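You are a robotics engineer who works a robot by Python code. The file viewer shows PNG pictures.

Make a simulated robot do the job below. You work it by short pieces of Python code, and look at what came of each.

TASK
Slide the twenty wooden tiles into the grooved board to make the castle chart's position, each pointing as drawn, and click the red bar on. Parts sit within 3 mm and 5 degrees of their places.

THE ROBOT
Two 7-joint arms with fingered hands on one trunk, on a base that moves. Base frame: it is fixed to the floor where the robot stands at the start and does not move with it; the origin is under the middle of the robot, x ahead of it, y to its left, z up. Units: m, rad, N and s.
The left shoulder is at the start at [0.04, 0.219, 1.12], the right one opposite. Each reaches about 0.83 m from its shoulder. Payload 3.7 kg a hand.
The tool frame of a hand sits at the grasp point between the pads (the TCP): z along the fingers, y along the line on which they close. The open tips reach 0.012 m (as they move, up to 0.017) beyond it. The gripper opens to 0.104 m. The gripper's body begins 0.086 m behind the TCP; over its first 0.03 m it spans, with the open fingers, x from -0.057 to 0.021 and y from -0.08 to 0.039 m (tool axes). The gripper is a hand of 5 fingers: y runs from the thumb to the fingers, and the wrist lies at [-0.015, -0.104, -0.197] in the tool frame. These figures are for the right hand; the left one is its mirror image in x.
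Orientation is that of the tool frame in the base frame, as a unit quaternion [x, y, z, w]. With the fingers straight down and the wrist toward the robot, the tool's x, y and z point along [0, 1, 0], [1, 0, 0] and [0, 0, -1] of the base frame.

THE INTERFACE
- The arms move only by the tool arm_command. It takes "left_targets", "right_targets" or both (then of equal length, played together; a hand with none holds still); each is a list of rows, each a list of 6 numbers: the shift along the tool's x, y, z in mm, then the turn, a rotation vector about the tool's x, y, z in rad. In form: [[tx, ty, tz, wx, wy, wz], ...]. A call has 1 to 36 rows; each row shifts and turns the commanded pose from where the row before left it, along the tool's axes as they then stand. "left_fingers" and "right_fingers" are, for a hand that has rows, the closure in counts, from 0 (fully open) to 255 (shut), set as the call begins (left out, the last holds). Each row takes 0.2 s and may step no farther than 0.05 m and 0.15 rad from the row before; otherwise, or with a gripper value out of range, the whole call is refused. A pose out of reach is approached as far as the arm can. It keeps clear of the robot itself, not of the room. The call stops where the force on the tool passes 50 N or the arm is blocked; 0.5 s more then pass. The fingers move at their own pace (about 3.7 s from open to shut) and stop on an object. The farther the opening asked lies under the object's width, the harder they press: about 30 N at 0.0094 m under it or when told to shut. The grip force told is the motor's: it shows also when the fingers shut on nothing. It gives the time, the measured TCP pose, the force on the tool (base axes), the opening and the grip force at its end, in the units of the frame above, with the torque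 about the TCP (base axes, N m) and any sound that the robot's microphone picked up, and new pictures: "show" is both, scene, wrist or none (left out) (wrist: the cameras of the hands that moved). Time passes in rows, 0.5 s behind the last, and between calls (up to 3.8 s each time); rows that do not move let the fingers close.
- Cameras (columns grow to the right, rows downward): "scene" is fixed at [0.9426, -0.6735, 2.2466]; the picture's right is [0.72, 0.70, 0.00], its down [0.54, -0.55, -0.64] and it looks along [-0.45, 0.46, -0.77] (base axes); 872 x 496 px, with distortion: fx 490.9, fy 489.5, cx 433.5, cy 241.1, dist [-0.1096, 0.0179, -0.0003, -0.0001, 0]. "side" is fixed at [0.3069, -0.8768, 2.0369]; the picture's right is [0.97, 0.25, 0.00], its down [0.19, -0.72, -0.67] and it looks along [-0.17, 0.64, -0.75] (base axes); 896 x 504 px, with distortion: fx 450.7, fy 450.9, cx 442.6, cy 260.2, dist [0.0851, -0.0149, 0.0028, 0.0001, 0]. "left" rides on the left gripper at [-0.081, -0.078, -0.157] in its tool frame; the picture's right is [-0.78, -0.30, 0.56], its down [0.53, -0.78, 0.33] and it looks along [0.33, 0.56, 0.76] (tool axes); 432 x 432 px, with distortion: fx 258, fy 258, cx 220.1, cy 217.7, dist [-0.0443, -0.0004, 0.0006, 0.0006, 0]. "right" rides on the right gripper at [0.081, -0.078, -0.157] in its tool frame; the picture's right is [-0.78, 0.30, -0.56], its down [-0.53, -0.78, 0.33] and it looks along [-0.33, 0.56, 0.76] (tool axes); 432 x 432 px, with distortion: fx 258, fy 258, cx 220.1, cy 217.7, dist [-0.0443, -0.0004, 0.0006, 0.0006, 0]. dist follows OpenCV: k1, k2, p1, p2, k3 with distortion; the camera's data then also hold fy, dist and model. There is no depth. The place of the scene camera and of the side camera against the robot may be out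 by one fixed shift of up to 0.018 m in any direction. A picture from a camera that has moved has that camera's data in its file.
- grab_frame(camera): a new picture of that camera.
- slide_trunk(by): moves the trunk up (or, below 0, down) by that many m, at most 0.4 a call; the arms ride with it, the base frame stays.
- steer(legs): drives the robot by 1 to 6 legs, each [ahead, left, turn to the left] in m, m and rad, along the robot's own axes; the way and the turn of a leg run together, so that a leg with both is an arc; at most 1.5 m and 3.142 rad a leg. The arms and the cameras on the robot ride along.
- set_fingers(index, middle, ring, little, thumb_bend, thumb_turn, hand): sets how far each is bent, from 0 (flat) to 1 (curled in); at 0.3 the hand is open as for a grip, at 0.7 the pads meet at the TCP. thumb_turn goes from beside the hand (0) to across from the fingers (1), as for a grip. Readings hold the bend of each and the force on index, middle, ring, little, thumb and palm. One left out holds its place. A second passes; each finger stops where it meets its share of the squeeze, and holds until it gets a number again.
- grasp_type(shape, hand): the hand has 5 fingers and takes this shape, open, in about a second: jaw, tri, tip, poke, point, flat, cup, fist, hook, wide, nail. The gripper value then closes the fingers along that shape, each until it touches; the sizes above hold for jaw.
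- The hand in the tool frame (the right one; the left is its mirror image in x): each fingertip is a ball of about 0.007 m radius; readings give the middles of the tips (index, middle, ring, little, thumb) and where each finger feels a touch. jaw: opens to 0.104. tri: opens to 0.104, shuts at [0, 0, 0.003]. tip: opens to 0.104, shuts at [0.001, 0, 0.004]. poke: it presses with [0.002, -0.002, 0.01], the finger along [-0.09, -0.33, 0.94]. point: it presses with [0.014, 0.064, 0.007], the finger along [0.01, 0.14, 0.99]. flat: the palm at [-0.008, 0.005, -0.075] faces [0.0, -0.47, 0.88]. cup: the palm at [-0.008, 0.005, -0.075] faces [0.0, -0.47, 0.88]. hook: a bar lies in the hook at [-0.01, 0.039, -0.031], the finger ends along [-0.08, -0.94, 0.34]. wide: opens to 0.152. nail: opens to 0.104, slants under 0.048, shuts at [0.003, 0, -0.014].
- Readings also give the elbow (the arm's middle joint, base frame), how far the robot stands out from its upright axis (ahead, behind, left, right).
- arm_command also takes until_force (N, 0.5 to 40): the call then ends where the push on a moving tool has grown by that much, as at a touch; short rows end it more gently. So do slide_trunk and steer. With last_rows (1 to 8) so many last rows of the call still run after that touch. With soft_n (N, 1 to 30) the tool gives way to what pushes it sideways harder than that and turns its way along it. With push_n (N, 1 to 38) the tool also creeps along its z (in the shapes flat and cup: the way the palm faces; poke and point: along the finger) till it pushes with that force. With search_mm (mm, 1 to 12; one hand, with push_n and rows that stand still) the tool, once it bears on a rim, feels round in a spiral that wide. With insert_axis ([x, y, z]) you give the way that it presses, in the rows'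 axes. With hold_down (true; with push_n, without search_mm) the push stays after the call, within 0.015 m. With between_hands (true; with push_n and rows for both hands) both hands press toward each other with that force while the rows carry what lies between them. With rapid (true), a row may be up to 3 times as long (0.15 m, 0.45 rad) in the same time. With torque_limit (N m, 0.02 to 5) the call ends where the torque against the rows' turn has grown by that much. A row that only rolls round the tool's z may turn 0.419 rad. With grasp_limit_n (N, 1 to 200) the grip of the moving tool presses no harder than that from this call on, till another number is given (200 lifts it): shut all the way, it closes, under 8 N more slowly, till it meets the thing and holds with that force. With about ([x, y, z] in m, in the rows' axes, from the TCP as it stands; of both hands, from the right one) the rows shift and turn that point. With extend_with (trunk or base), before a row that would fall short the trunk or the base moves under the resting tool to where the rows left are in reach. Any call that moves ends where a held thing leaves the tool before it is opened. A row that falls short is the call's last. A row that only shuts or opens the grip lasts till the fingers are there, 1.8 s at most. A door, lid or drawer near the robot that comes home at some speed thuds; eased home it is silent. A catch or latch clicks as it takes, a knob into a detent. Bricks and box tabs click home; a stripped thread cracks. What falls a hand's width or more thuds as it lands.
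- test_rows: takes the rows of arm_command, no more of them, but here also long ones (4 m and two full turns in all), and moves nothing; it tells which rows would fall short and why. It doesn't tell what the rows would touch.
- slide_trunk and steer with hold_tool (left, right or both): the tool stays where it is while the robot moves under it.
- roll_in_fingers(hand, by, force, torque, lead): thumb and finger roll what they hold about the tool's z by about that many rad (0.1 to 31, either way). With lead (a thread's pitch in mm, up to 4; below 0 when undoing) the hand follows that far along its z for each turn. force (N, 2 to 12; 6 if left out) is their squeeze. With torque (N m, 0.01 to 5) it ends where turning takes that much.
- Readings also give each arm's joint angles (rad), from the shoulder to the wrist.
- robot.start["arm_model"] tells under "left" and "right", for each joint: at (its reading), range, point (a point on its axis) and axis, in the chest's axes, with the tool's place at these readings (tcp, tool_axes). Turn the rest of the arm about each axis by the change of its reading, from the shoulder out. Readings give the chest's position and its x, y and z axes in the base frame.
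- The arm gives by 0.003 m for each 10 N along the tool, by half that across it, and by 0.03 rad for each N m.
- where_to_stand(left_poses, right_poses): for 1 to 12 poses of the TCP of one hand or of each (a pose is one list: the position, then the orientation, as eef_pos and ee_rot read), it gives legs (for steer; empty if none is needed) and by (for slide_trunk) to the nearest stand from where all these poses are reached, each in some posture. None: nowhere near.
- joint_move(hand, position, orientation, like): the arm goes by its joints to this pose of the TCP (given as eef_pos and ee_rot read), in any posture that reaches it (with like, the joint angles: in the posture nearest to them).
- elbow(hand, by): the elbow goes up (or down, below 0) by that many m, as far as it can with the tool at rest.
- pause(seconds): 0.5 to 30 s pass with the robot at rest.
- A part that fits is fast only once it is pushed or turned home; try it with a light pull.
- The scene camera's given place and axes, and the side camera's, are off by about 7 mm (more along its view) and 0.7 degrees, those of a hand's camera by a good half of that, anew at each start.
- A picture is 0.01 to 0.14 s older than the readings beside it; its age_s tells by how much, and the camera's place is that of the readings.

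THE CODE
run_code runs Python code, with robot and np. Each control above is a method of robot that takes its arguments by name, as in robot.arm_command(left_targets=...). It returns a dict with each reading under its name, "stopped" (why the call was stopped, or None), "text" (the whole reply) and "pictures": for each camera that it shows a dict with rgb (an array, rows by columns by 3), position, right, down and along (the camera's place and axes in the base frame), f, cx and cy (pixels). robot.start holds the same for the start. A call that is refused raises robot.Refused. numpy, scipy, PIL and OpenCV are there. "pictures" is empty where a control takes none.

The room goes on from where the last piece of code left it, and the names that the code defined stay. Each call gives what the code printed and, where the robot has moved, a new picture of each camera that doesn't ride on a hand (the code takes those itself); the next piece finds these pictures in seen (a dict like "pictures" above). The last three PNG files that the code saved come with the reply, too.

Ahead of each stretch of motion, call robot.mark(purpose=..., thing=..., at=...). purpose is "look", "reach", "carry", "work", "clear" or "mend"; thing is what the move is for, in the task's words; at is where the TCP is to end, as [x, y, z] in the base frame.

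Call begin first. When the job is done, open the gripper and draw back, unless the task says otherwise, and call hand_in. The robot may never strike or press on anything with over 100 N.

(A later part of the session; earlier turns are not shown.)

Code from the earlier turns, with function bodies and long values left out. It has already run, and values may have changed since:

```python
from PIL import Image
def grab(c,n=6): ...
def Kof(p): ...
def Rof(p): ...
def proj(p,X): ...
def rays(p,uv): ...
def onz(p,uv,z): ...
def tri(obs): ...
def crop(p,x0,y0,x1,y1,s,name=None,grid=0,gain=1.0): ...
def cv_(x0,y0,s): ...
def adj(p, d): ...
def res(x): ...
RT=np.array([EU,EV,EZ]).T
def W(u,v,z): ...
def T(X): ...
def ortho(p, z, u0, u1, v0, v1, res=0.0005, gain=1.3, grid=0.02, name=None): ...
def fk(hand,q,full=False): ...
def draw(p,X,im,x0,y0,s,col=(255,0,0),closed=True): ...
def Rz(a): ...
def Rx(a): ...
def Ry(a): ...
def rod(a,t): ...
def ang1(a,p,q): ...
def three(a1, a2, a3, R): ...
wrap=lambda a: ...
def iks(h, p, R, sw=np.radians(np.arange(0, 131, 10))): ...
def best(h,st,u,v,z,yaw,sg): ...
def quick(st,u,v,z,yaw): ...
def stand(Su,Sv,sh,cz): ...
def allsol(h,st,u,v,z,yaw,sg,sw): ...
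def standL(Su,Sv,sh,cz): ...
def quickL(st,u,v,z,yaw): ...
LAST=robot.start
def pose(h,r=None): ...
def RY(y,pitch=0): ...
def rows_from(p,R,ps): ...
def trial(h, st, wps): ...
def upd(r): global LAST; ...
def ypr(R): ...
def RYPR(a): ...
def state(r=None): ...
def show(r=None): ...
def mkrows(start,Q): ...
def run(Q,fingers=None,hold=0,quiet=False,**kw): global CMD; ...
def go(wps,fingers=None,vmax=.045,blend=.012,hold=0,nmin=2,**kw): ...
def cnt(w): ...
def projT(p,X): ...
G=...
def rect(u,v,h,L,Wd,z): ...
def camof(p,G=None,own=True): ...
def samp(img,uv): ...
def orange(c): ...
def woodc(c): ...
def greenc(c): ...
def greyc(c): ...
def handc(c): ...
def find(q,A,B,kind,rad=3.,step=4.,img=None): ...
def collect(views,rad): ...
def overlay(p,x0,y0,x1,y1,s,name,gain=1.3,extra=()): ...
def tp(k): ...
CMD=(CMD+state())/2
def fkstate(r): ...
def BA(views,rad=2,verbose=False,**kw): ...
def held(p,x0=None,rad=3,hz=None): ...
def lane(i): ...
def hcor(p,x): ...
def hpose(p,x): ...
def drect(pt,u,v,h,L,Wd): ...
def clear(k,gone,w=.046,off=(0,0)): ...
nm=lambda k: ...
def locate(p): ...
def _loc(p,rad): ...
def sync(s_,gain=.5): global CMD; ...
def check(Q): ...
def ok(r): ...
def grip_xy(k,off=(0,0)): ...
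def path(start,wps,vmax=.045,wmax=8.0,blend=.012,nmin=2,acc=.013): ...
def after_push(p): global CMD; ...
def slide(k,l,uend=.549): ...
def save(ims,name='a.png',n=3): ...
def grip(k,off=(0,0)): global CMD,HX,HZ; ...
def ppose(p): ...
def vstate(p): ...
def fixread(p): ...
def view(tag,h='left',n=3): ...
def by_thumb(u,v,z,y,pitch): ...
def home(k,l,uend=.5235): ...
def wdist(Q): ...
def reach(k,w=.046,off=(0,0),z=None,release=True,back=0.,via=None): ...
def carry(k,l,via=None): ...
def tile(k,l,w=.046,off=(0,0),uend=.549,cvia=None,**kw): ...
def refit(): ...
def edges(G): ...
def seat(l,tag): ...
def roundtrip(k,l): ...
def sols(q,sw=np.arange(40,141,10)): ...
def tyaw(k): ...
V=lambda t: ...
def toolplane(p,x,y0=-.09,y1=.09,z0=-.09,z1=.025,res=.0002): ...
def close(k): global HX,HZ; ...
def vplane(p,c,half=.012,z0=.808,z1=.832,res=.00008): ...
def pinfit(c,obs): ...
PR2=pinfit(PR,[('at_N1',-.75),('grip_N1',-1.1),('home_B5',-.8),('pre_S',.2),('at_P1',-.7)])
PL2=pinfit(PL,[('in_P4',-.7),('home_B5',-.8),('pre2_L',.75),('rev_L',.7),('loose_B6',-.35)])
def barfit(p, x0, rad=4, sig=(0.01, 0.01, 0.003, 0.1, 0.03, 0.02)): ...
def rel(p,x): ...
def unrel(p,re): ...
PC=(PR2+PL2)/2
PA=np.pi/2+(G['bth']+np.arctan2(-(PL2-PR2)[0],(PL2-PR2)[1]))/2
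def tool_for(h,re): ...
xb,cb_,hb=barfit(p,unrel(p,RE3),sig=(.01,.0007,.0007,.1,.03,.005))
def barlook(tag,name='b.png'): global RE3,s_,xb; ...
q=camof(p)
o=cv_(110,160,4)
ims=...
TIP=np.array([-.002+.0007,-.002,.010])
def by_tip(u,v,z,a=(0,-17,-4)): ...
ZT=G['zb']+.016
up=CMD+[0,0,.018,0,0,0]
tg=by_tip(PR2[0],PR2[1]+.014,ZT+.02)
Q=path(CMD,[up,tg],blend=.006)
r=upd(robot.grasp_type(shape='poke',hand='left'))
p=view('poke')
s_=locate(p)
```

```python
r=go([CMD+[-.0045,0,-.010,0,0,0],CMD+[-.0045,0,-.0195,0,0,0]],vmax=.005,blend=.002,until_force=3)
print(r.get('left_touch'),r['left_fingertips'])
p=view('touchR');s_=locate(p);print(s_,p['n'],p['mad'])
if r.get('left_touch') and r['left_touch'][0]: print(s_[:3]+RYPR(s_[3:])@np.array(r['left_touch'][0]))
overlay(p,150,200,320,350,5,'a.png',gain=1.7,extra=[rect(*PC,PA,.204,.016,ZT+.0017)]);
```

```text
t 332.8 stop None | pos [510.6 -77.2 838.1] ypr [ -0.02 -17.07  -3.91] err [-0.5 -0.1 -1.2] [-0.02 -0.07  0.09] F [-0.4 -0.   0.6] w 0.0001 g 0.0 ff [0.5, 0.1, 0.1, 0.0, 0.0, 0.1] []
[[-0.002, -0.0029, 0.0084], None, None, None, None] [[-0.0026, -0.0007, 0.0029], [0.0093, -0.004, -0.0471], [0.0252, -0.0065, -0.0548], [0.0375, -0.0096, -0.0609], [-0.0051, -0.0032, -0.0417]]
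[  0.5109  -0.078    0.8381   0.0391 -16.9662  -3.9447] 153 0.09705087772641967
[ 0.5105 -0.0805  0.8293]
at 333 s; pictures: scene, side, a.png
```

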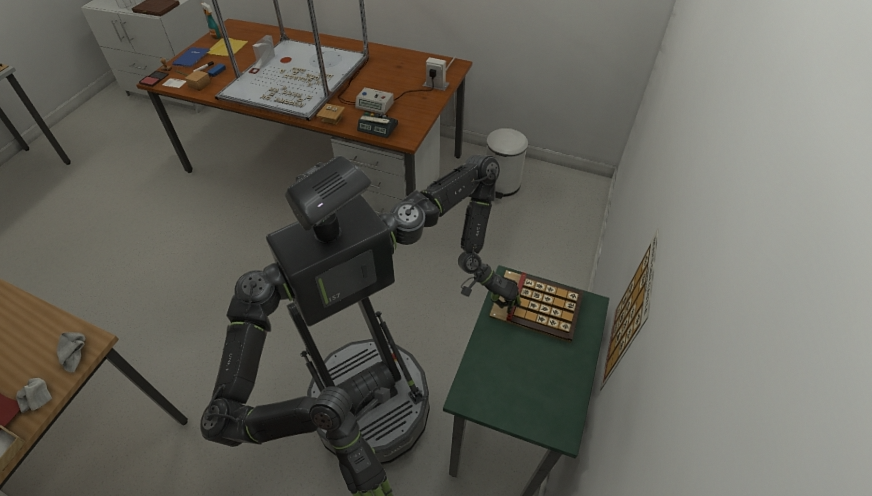

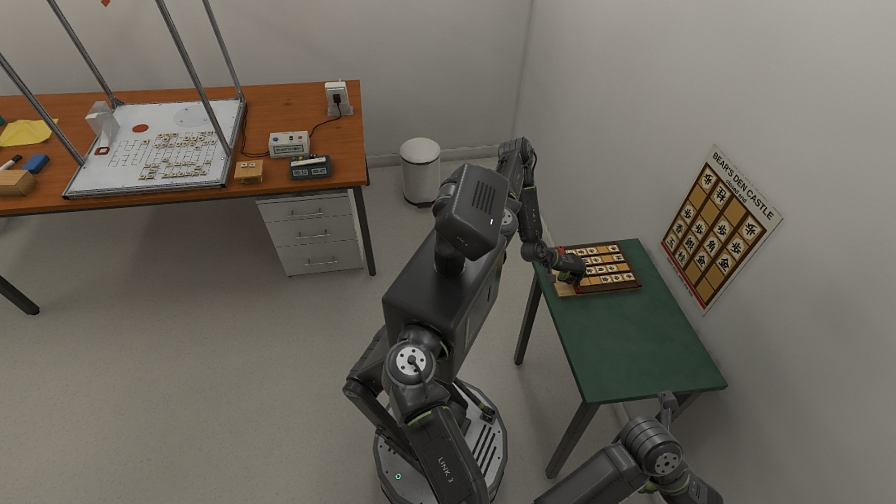

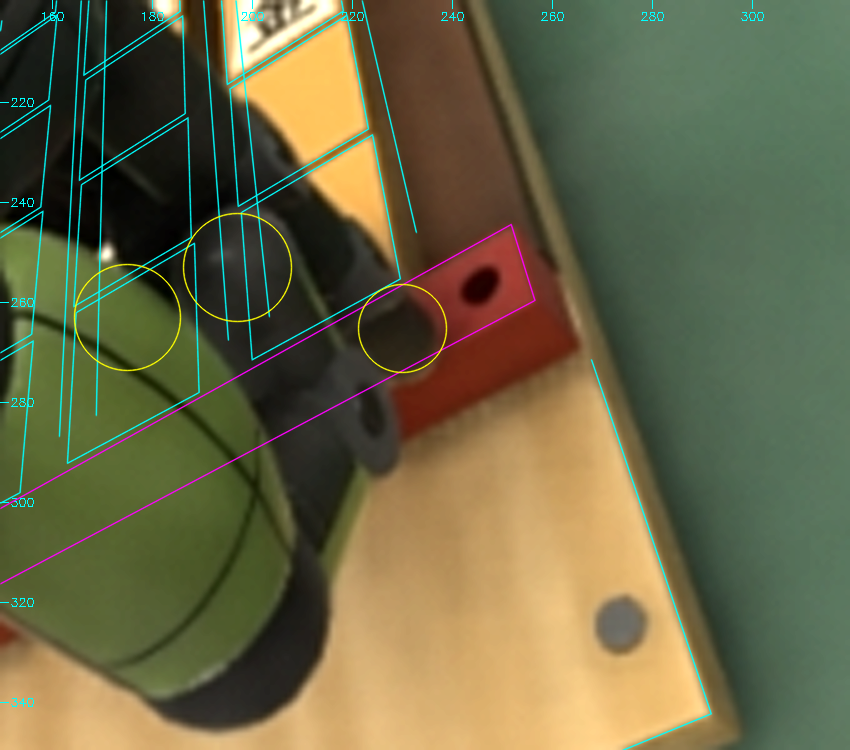

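```python
ok(run([CMD+[.001,0,.0015,0,0,0],CMD+[.0045,0,.0015,0,0,0],CMD+[.0055,0,0,0,0,0]]))
r=run([],hold=8,push_n=20);print(r['text'])
p=view('pressR');s_=locate(p);print(s_,p['n'],p['mad'])
if r.get('left_touch') and r['left_touch'][0]: print(s_[:3]+RYPR(s_[3:])@np.array(r['left_touch'][0]))
overlay(p,150,200,320,350,5,'a.png',gain=1.7,extra=[rect(*PC,PA,.204,.016,ZT)]);
```

```text
t 333.8 stop None | pos [516.4 -76.9 839.2] ypr [ -0.03 -17.16  -3.84] err [-0.1  0.1 -0.1] [-0.03 -0.16  0.16] F [-0.1 -0.1  0.1] w 0.0001 g 0.0 ff [0.2, 0.0, 0.0, 0.1, 0.0, 0.1] []
t 335.5 stop None | pos [516.4 -77.5 836.2] ypr [  0.1  -18.    -4.29] err [-0.1 -0.4 -3.1] [ 0.1  -1.   -0.29] F [-2.3  2.6 20.1] w 0.0001 g 0.1 ff [19.9, 0.2, 0.0, 0.0, 0.0, 0.0] [('heard', 'snap')]
time_s: 335.5
left_eef_pos: [0.5057, 0.1302, 0.8362]
left_ee_rot: [0.549, 0.82, 0.11, 0.117]
left_contact_force: [-3.1, 1.5, 20.1]
left_mean force: [-2.7, 0.94, 16.75]
left_wrist_torque: [-0.07, -0.13, 0.0]
left_width: 0.0001
left_grasp_force: 0.1
left_shape: poke
left_bend: [0.71, 0.93, 0.95, 0.96, 1.0, 1.0]
left_finger forces: [19.9, 0.2, 0.0, 0.0, 0.0, 0.0]
left_fingertips: [[-0.002, -0.0002, 0.0026], [0.0093, -0.004, -0.0471], [0.0252, -0.0065, -0.0548], [0.0375, -0.0096, -0.0609], [-0.0051, -0.0032, -0.0417]]
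left_touch: [[-0.0034, 0.004, 0.011], -, -, -, -]
left_joint angles: [1.232, 1.758, -2.361, 2.253, -0.525, -1.044, 2.344]
left_elbow: [0.2523, 0.2545, 1.2164]
right_eef_pos: [0.6458, -0.566, 1.1214]
right_ee_rot: [0.78, 0.625, 0.001, 0.0]
right_contact_force: [0.5, 0.1, 0.2]
right_mean force: [0.13, 0.18, 0.05]
right_wrist_torque: [-0.01, 0.03, 0.04]
right_width: 0.1038
right_grasp_force: 0.0
right_shape: jaw
right_bend: [0.3, 0.3, 0.3, 0.3, 0.3, 0.97]
right_finger forces: [0.0, 0.0, 0.1, 0.1, 0.0, 0.0]
right_fingertips: [[0.0065, 0.0579, 0.003], [-0.0113, 0.0591, 0.0051], [-0.0277, 0.0592, -0.0002], [-0.0434, 0.0569, -0.0197], [-0.0004, -0.0589, 0.0016]]
right_joint angles: [1.384, 0.665, -0.962, 1.731, -2.183, 1.676, -2.309]
right_elbow: [0.3442, -0.7245, 1.1752]
left joints allow a turn about the tool's z of: [0.873, -1.047]
trunk travel left (down, up): [-0.451, 0.02]
robot x, y, heading: [0.1454, -0.2705, -0.219]
stands out: [0.633, 0.306, 0.602, 0.481]
chest position: [0.1408, -0.2676, 1.2131]
chest axes: [[0.9763, -0.2166, 0.0005], [0.2166, 0.9763, 0.0009], [-0.0007, -0.0008, 1.0]]
heard: snap
[  0.5163  -0.0776   0.8367   0.1732 -17.9319  -4.175 ] 148 0.09196055113516152
[ 0.5234 -0.0818  0.8277]
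at 336 s; pictures: scene, side, a.png
```

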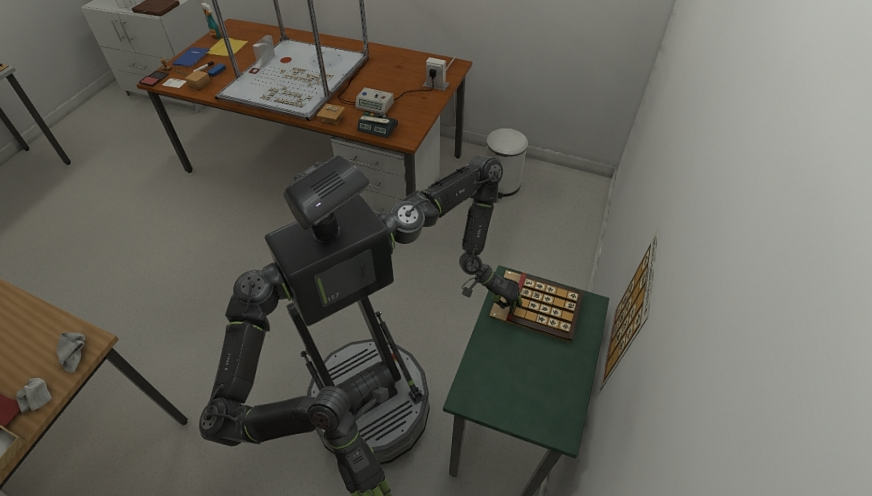

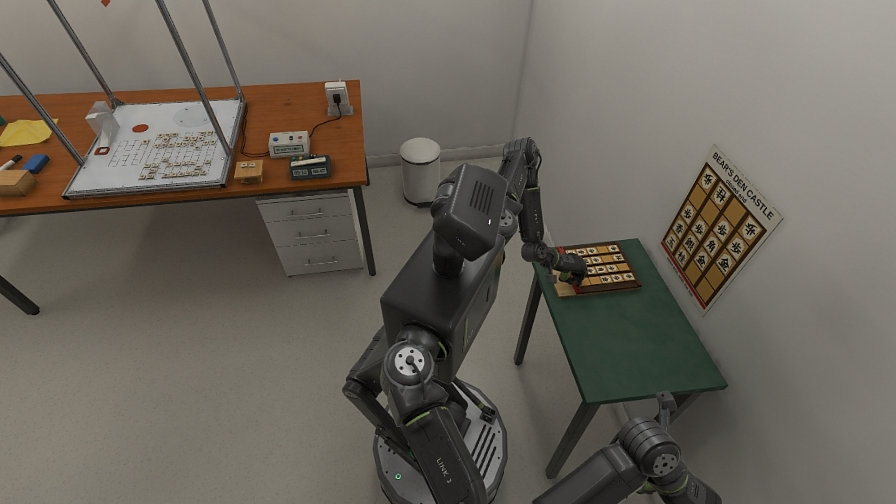

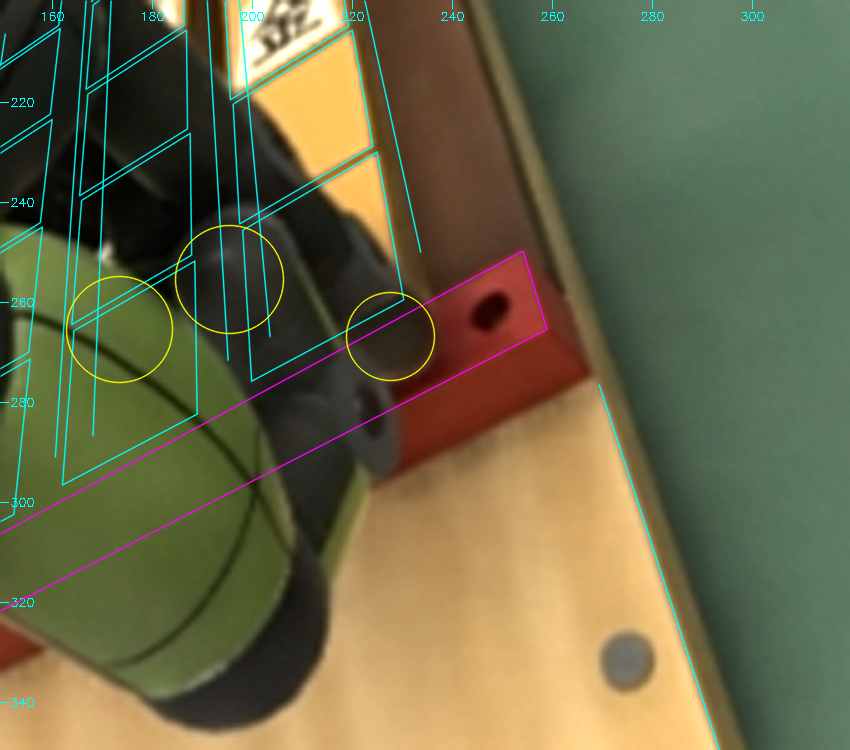

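```python
CMD[2]=.832
up=CMD.copy();up[2]=.856;tg=CMD.copy();tg[0]+=-.0015;tg[1]=PL2[1]-.014+.0025;ov=tg.copy();ov[2]=.856;tg[2]=.842
robot.mark(purpose='work',thing='red bar',at=W(tg[0],tg[1],.837).tolist())
ok(go([up,ov,tg],blend=.006))
p=view('overL');s_=locate(p);print(s_,p['n'],p['mad'],LAST['left_fingertips'][0])
a=overlay(p,150,120,432,350,4,None,gain=1.6,extra=[rect(*PC,PA,.204,.016,ZT)]);save([a])
d=np.array([.5148,PL2[1]-.0115,.8395])-s_[:3];print(d)
if np.linalg.norm(d[:2])<.004 and abs(d[2])<.009:
    if np.linalg.norm(d[:2])>.002 or d[2]<-.004: ok(go([CMD+np.r_[d,0,0,0]]))
    r=run([],hold=8,push_n=20);print(r.get('left_touch'),r.get('heard'))
    p=view('pressL');s_=locate(p);print(s_,p['n'],p['mad'])
    overlay(p,150,120,432,350,4,'b.png',gain=1.6,extra=[rect(*PC,PA,.204,.016,ZT)])
```

```text
t 338.0 stop None | pos [515.6  85.5 836.6] ypr [  0.13 -17.    -3.83] err [ 0.6  1.9 -5.4] [0.13 0.   0.17] F [ 0.  -0.4 -1.1] w 0.0001 g 0.2 ff [0.1, 0.1, 0.1, 0.0, 0.0, 0.0] []
[  0.5164   0.0849   0.8377   0.0862 -16.9542  -3.9319] 460 0.1405801223986859 [-0.0022, 0.001, 0.0033]
[-0.0016 -0.0014  0.0018]
t 338.7 stop None | pos [513.9  83.1 840.1] ypr [  0.13 -17.    -3.83] err [ 0.4  1.  -3.7] [0.13 0.   0.17] F [-0.8 -0.5  0.2] w 0.0001 g 0.0 ff [0.0, 0.0, 0.0, 0.0, 0.1, 0.1] []
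t 340.8 stop None | pos [514.4  83.4 837. ] ypr [  0.23 -17.96  -4.05] err [ 0.9  1.2 -6.8] [ 0.23 -0.96 -0.05] F [-4.7  1.7 22.4] w 0.0001 g 0.0 ff [22.2, 0.1, 0.0, 0.0, 0.0, 0.0] []
[[-0.0045, 0.0036, 0.0106], None, None, None, None] None
[  0.5137   0.0835   0.8371   0.2529 -17.9497  -4.0327] 446 0.1215932682264389
at 341 s; pictures: scene, side, a.png, b.png
```

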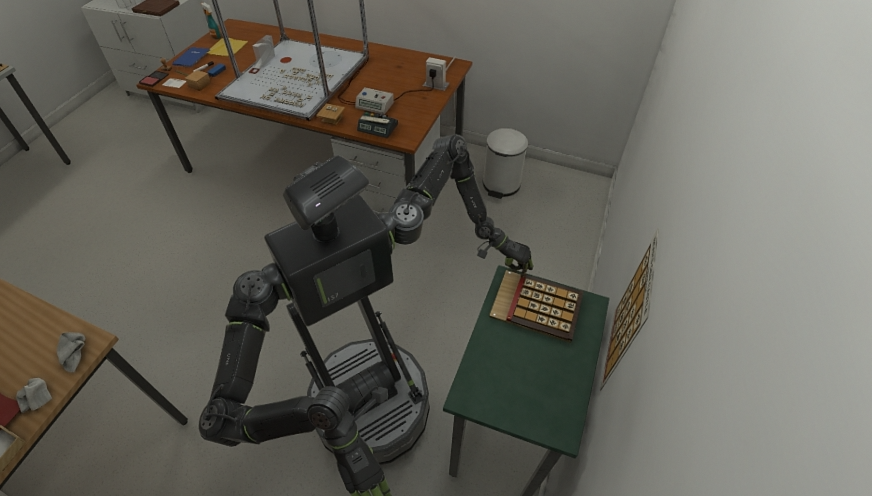

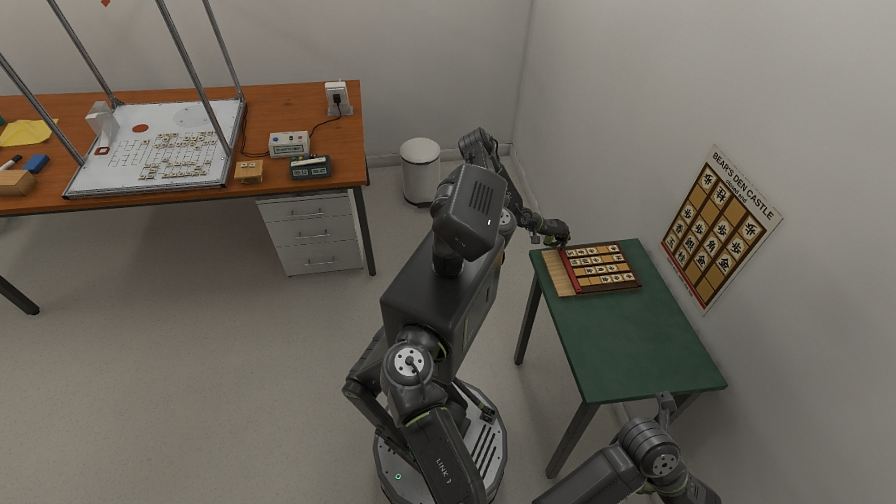

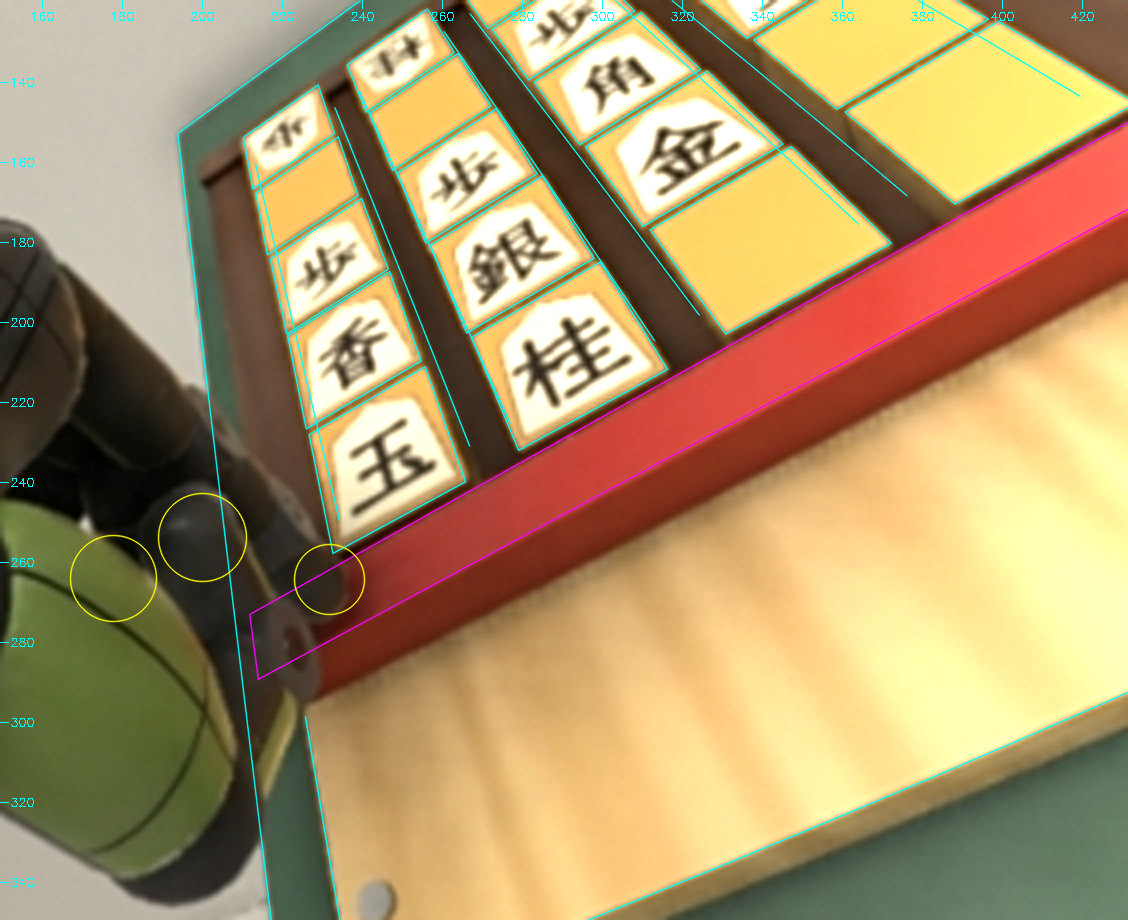

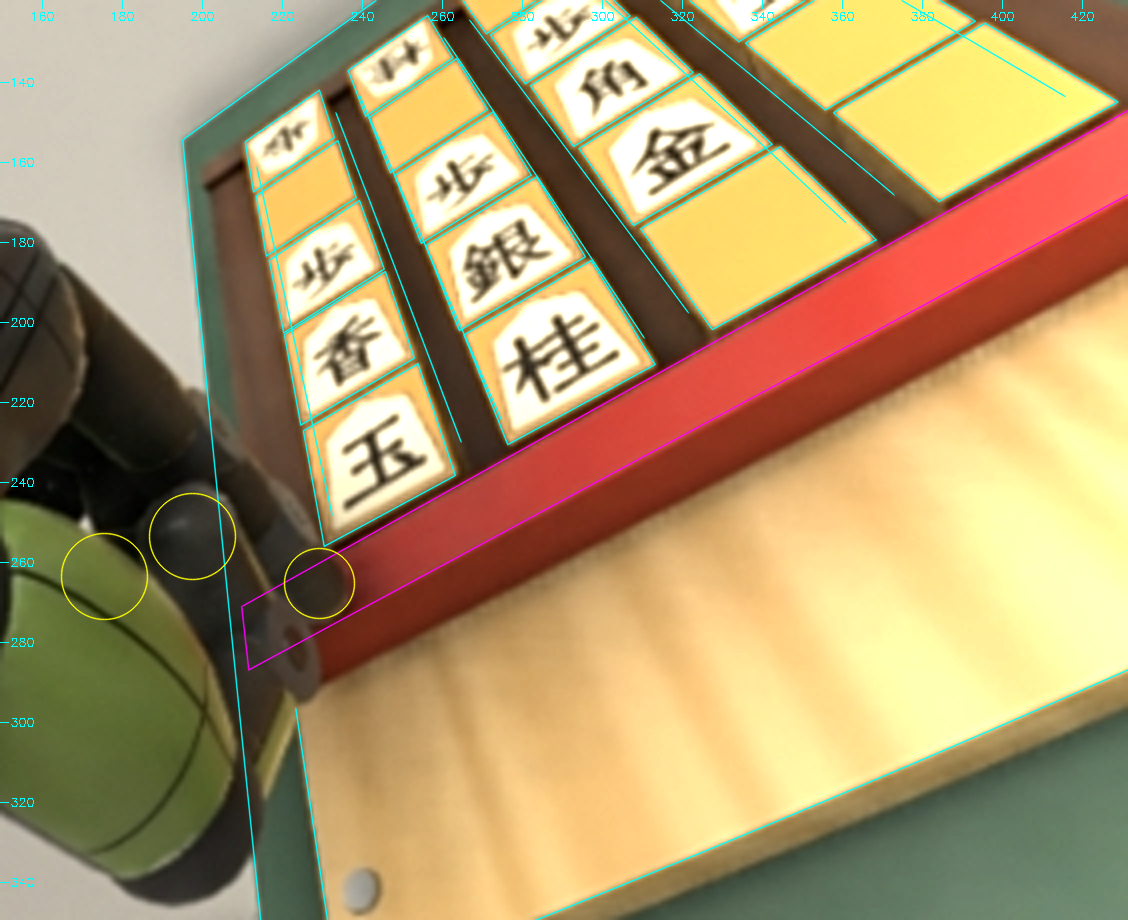

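```python
CMD=np.array([.5143,.0833,.8275,0,-17,-4.])
robot.mark(purpose='work',thing='red bar',at=W(.502,.078,.829).tolist())
ok(go([[.514,.083,.845,0,-18,-4],[.497,.079,.845,0,-20,-4],[.4965,.078,.8262,0,-21,-4]],blend=.004,vmax=.02))
p=view('behind');s_=locate(p);print(s_);sync(s_,.8)
r=go([CMD+[.0065,0,min(0,.8255-s_[2]),0,0,0]],vmax=.002,until_force=4);print(r.get('left_touch'))
p=view('rub0');s_=locate(p);print(s_)
a=overlay(p,150,180,350,330,5,None,gain=1.5,extra=[rect(*PC,PA,.204,.016,ZT)]);save([a])
```

```text
t 342.4 stop None | pos [496.1  79.7 824. ] ypr [ -0.2  -20.79  -3.81] err [-0.4  1.7 -2.2] [-0.2   0.21  0.19] F [-0.6 -0.4  0.1] w 0.0001 g 0.1 ff [0.0, 0.0, 0.0, 0.0, 0.0, 0.0] []
[  0.497    0.0795   0.8241  -0.1207 -20.6917  -3.9712]
t 343.9 stop None | pos [501.6  78.9 824.7] ypr [ -0.12 -20.58  -3.95] err [-1.8 -0.3  0.2] [-0.02  0.17  0.03] F [-1.3  0.7  0.1] w 0.0001 g 0.0 ff [1.5, 0.0, 0.0, 0.0, 0.0, 0.0] []
[[-0.0061, 0.0071, 0.0043], None, None, None, None]
[  0.5026   0.0789   0.8244  -0.1301 -20.6477  -3.9504]
at 344 s; pictures: scene, side, a.png
```

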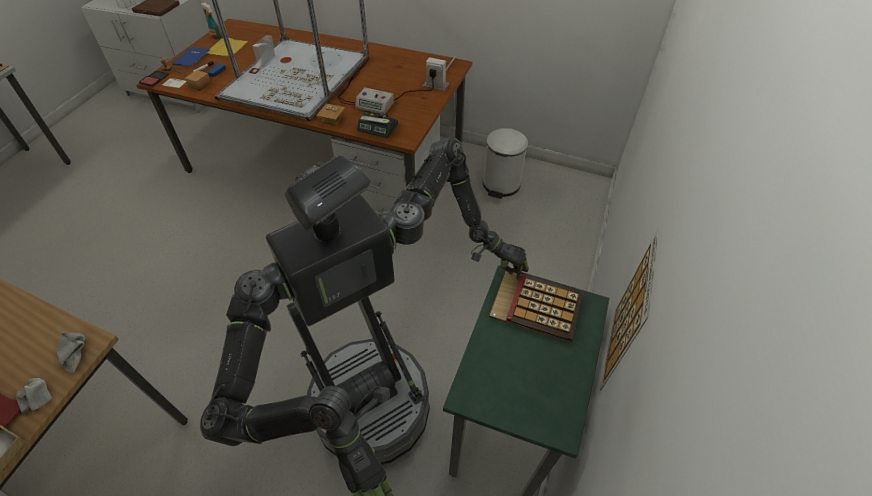

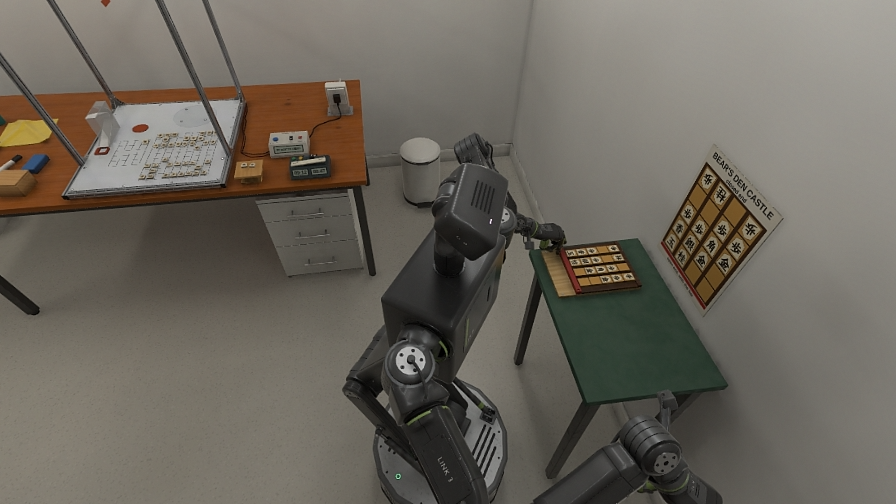

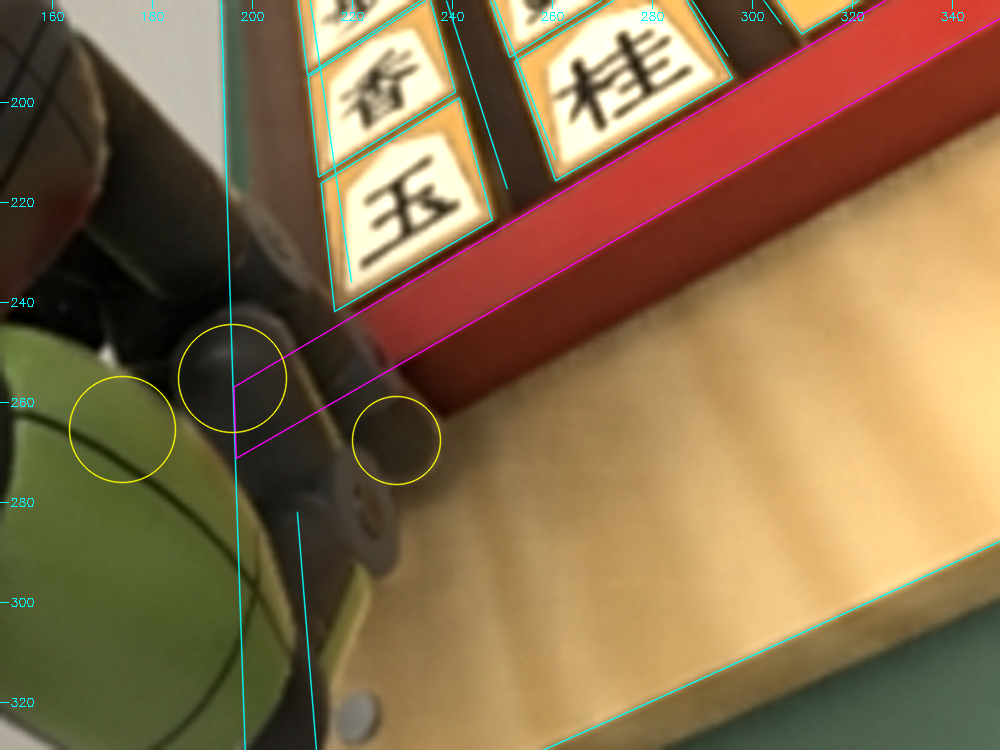

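```python
r=run([CMD+[du,0,dz,0,0,0] for du,dz in [(.0015,0),(.003,0),(.0032,.0012),(.0034,.0026),(.0036,.004)]],hold=2,until_force=8);print(r.get('left_touch'),T(r['left_mean force']) if 'left_mean force' in r else None,r.get('heard'))
p=view('rub1');s_=locate(p);print(s_)
b=overlay(p,150,180,350,330,5,None,gain=1.5,extra=[rect(*PC,PA,.204,.016,ZT)]);save([b])
```

```text
t 345.8 stop None | pos [503.3  78.6 828.2] ypr [ -0.28 -20.5   -3.99] err [-3.7 -0.6 -0.3] [-0.18  0.26 -0.01] F [-5.8  0.4 -0.5] w 0.0001 g 0.0 ff [5.5, 0.0, 0.0, 0.0, 0.0, 0.0] [('heard', 'pop')]
[[-0.0055, 0.0063, 0.0031], None, None, None, None] [-5.2081  0.448  -1.18  ] pop
[  0.5034   0.0779   0.8289  -0.2301 -20.4442  -3.9737]
at 346 s; pictures: scene, side, a.png
```

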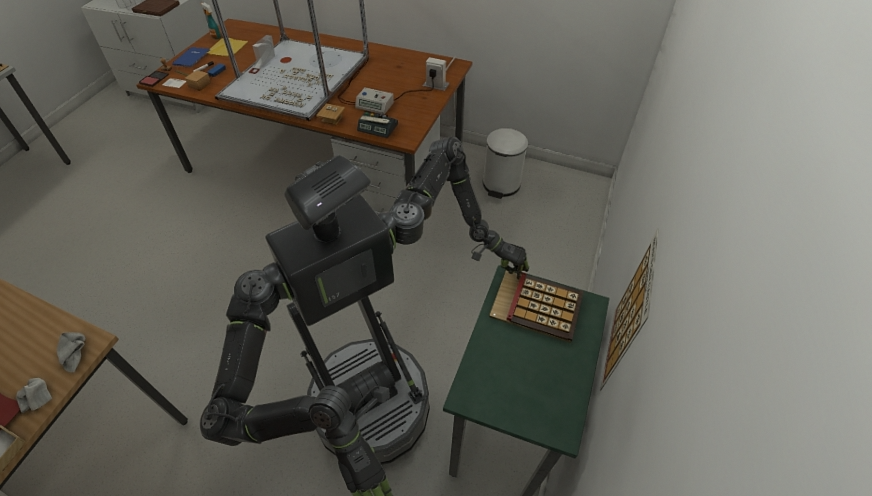

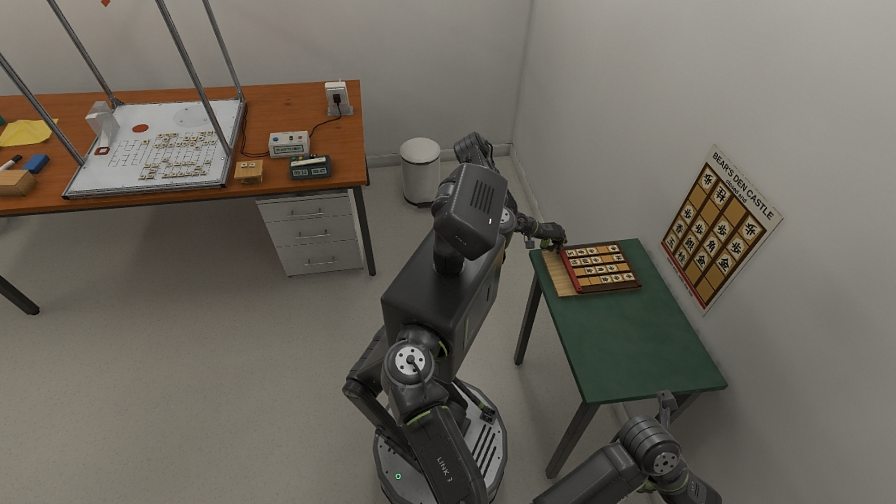

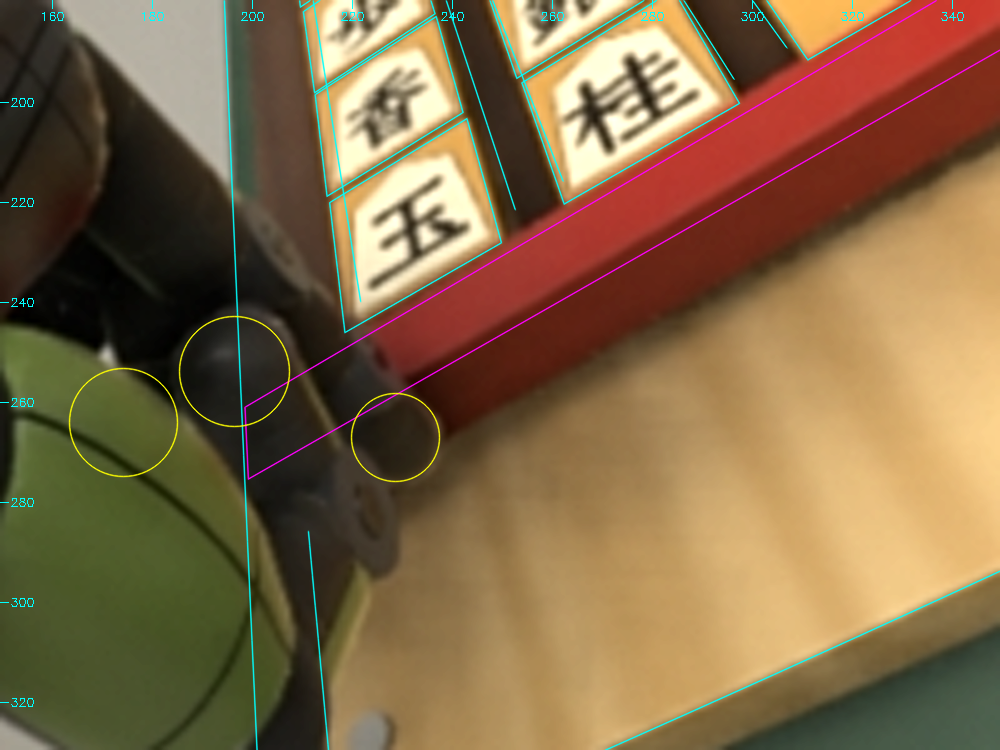

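```python
def barheight(p):
    q=camof(p);img=p['rgb'].astype(np.float32);out=[]
    c=rect(*PC,PA,.204,.016,ZT+.001);A,B=c[0],c[1]
    for t,uv,n in find(q,A,B,'held',3.5,4,-img):
        X=A+(B-A)*t;u0=projT(q,X)[0];g=(projT(q,X+[0,0,.001])[0]-u0)@n
        if (samp(img,uv+2.5*n)[0] if False else 1): out.append((X[1],1+((uv-u0)@n)/g))
    out=np.array(out)
    return [(round(a*1000),round(float(np.median(out[m,1])),1)) for a in (.06,.02,-.02,-.06) if (m:=abs(out[:,0]-a)<.02).sum()>3]
for t in ['free_bar','overL','pressL','rub0','rub1']: print(t,barheight(V(t)))
robot.mark(purpose='mend',thing='red bar',at=W(.514,.003,.837).tolist())
ok(go([CMD+[-.011,0,0,0,0,0],[.497,.07,.850,0,-19,-4],[.5145,PC[1]+.003,.850,0,-17,-4],[.5145,PC[1]+.003,.843,0,-17,-4]],blend=.004,vmax=.03))
p=view('overM');s_=locate(p);print(s_,barheight(p))
overlay(p,150,150,400,350,4,'a.png',gain=1.5,extra=[rect(*PC,PA,.204,.016,ZT)]);
```

```text
free_bar [(20, -0.2), (-20, 2.3), (-60, 2.2)]
overL [(60, 0.3), (20, 0.2), (-20, 0.2), (-60, 0.2)]
pressL [(60, 0.3), (20, 0.2), (-20, 0.3), (-60, 0.2)]
rub0 [(60, 0.4), (20, 0.2), (-20, 0.1), (-60, 0.1)]
rub1 [(60, 2.6), (20, 3.4), (-20, 4.0)]
t 347.8 stop None | pos [513.3   3.  843.7] ypr [ -0.16 -17.39  -3.95] err [-1.2 -1.   0.7] [-0.16 -0.39  0.05] F [ 1.2 -0.3  0.5] w 0.0001 g 0.0 ff [0.0, 0.0, 0.0, 0.0, 0.0, 0.1] []
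[  0.5133   0.0034   0.8445  -0.0657 -17.2408  -3.9885] [(-20, 1.4), (-60, 1.6)]
at 348 s; pictures: scene, side, a.png
```

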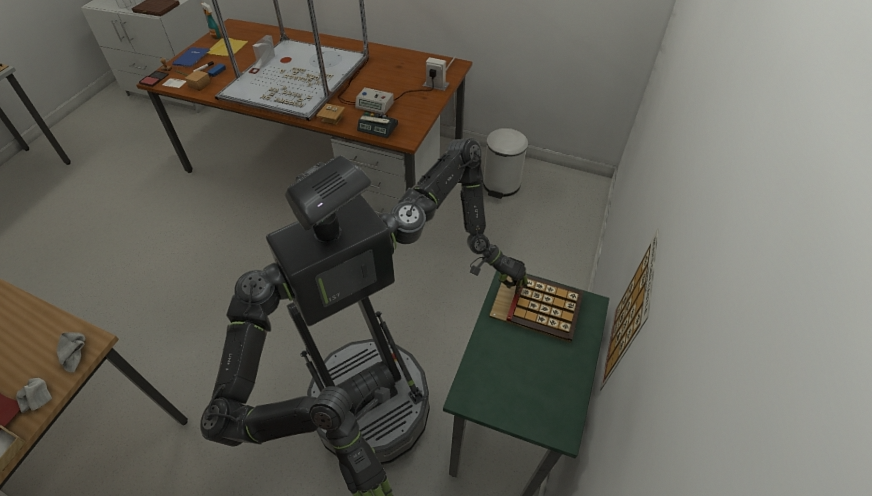

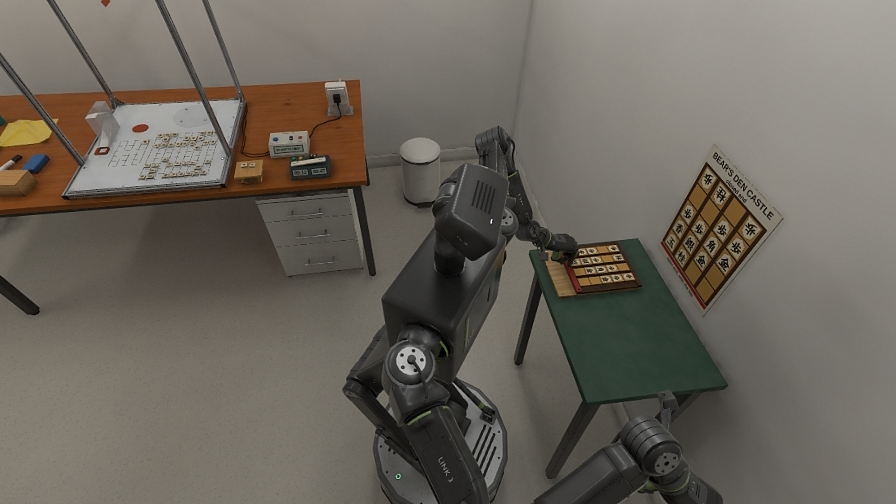

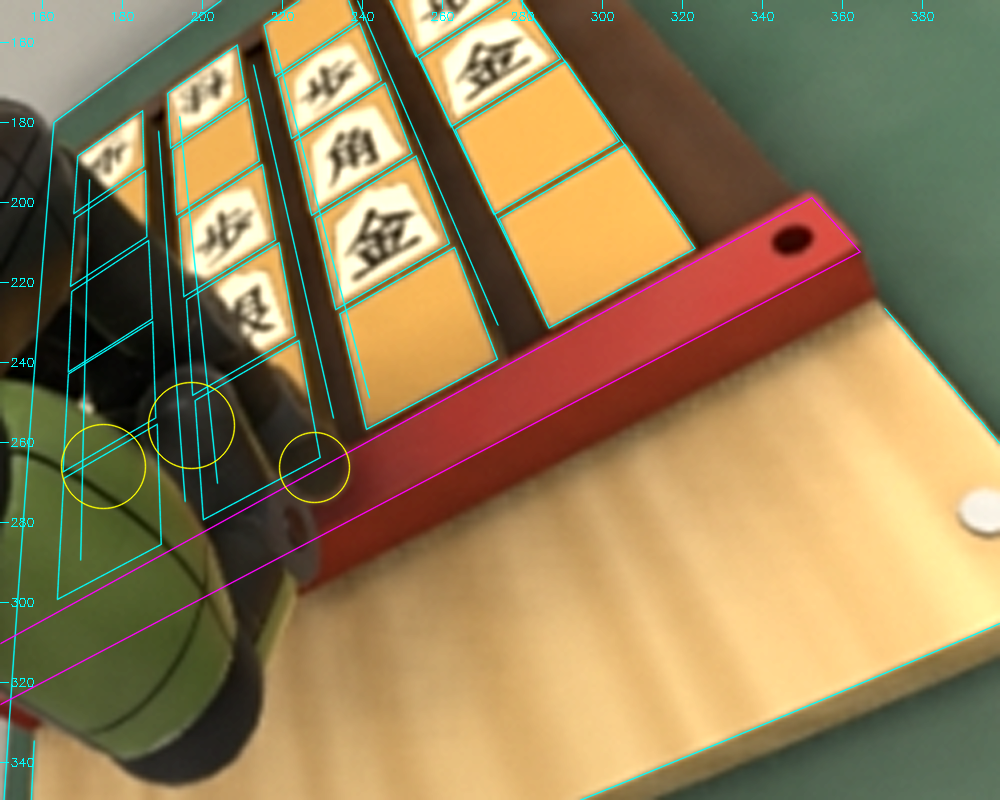

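```python
robot.mark(purpose='work',thing='red bar',at=W(.514,.003,.837).tolist())
r=run([CMD+[.0005,0,-.002,0,0,0],CMD+[.001,0,-.004,0,0,0]],hold=8,push_n=25);print(r.get('left_touch'),r.get('heard'))
p=view('pressM');s_=locate(p);print(s_,barheight(p))
overlay(p,130,150,400,360,4,'a.png',gain=1.5,extra=[rect(*PC,PA,.204,.016,ZT)]);
```

```text
t 350.3 stop None | pos [513.5   3.4 837.2] ypr [  0.37 -18.34  -4.24] err [-2.  -0.7 -1.8] [ 0.37 -1.34 -0.24] F [-2.9  4.  26.4] w 0.0001 g 0.0 ff [25.8, 0.0, 0.0, 0.0, 0.0, 0.1] [('heard', 'snap')]
[[-0.0043, 0.0025, 0.0102], None, None, None, None] snap
[  0.5138   0.0036   0.8371   0.3145 -18.3408  -4.1495] [(-20, 0.2), (-60, 0.2)]
at 350 s; pictures: scene, side, a.png
```

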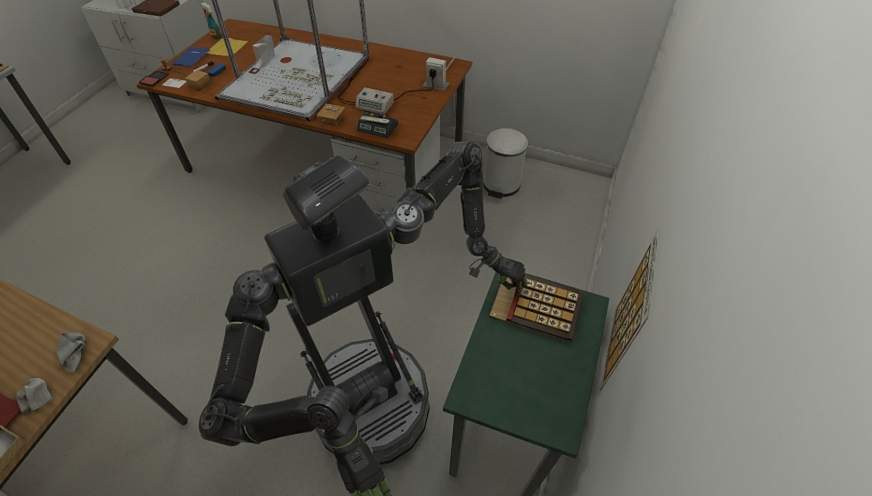

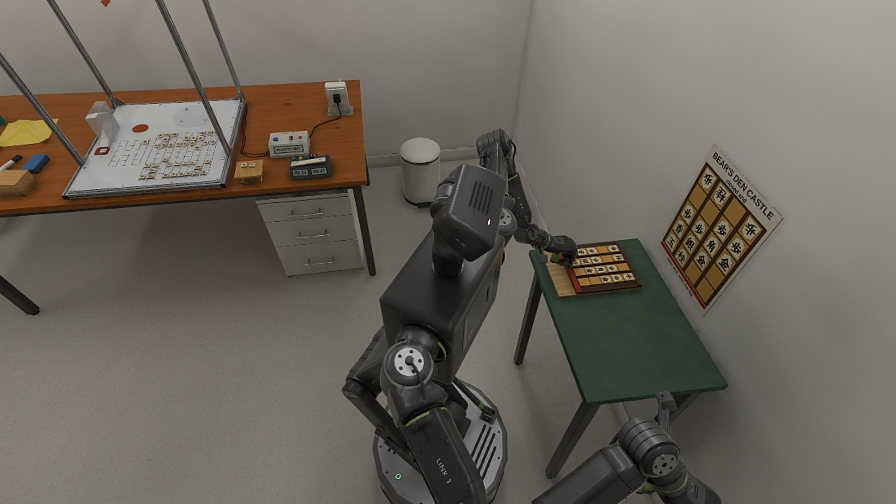

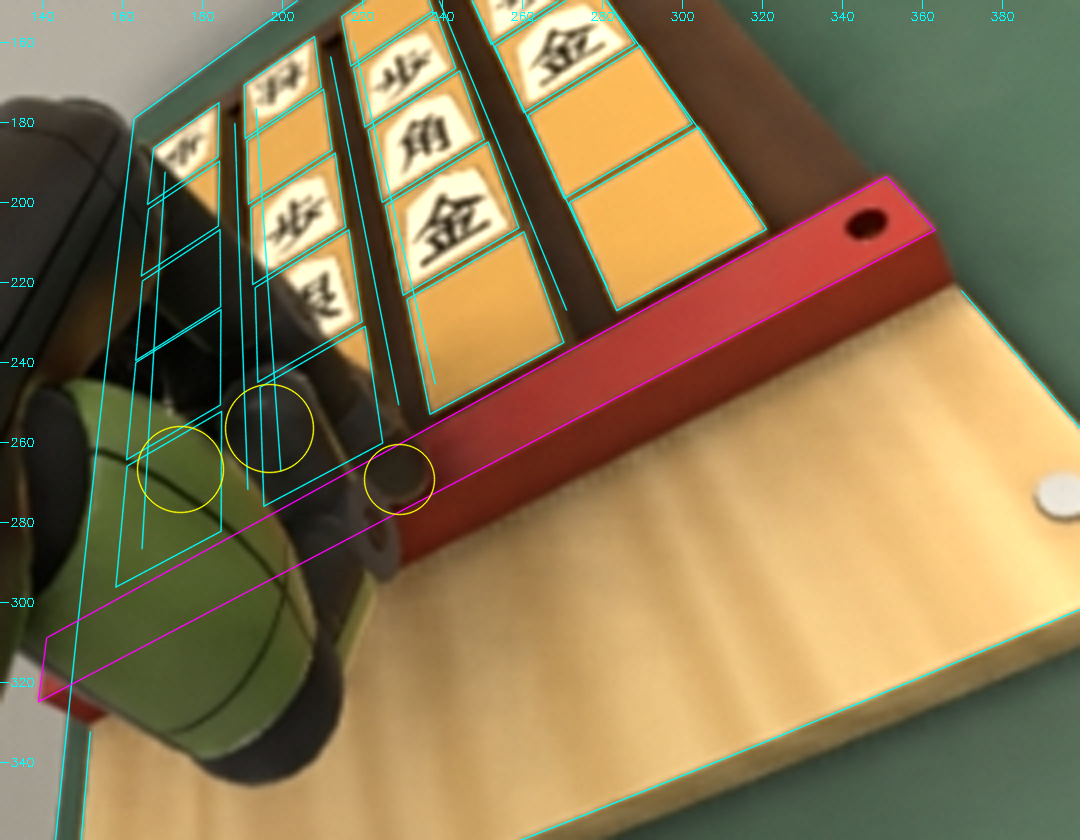

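```python
CMD=np.array([.5143,.0036,.8245,0,-17,-4.])
ok(go([[.514,.0036,.845,0,-18,-4],[.497,.0036,.845,0,-20,-4],[.4975,.0036,.825,0,-21,-4]],blend=.004,vmax=.02))
p=view('behind2');s_=locate(p);print(s_,barheight(p));sync(s_,1.)
r=go([np.r_[.5052,CMD[1],.8243,CMD[3:]]],vmax=.003,until_force=6,hold=2);print(T(r['left_mean force']) if 'left_mean force' in r else None)
for i in range(4):
    r=run([CMD+[0,0,.0005,0,0,0]],hold=3);F=T(r['left_mean force']);print('  mean',F)
    if F[2]<-1.7 or r.get('heard'):break
p=view('rub2');s_=locate(p);print(s_,barheight(p))
overlay(p,130,150,400,360,4,'a.png',gain=1.5,extra=[rect(*PC,PA,.204,.016,ZT)]);
```

```text
t 352.0 stop None | pos [496.    4.7 826.2] ypr [  0.1 -21.   -4. ] err [-1.5  1.1  1.2] [ 0.1 -0.   0. ] F [-0.4  0.9  0.2] w 0.0001 g 0.1 ff [0.0, 0.1, 0.0, 0.0, 0.0, 0.0] []
[  0.4969   0.0039   0.827    0.0965 -20.9055  -3.9936] [(-20, 0.3), (-60, 0.2)]
t 353.3 stop None | pos [503.1   3.1 824.8] ypr [  0.09 -20.85  -3.96] err [-2.1 -0.8  0.5] [-0.01  0.06  0.03] F [-1.5  0.1 -1.1] w 0.0001 g 0.1 ff [2.1, 0.0, 0.0, 0.0, 0.0, 0.1] []
[-3.1342  0.9592  0.68  ]
t 354.6 stop None | pos [503.2   3.5 825.6] ypr [ -0.   -20.99  -3.98] err [-2.  -0.4  0.8] [-0.1  -0.09  0.02] F [-6.1  0.8  3.5] w 0.0001 g 0.0 ff [6.2, 0.1, 0.1, 0.1, 0.0, 0.1] []
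  mean [-5.0039  0.2637  1.84  ]
t 355.9 stop None | pos [503.7   3.6 825.4] ypr [ -0.   -20.99  -3.98] err [-1.5 -0.3  0.1] [-0.1  -0.09  0.02] F [-5.2 -1.   2.2] w 0.0001 g 0.0 ff [5.0, 0.1, 0.0, 0.0, 0.1, 0.0] []
  mean [-5.535  -0.5539  2.08  ]
t 357.2 stop None | pos [505.5   4.2 824.5] ypr [ -0.   -20.99  -3.98] err [ 0.3  0.3 -1.3] [-0.1  -0.09  0.02] F [-2.1  0.2 -0.3] w 0.0001 g 0.1 ff [1.0, 0.0, 0.0, 0.1, 0.1, 0.1] []
  mean [-1.8011  0.2095  0.11  ]
t 358.4 stop None | pos [504.4   2.8 824.1] ypr [  0.17 -20.89  -4.07] err [-0.8 -1.1 -2.2] [ 0.08  0.02 -0.08] F [-2.9  0.  -0.3] w 0.0001 g 0.1 ff [3.3, 0.1, 0.1, 0.0, 0.0, 0.1] []
  mean [-2.4553 -0.3604 -0.27  ]
[  0.5042   0.0029   0.8245   0.0808 -20.8751  -3.9247] [(-20, 0.3), (-60, 0.3)]
at 358 s; pictures: scene, side, a.png
```

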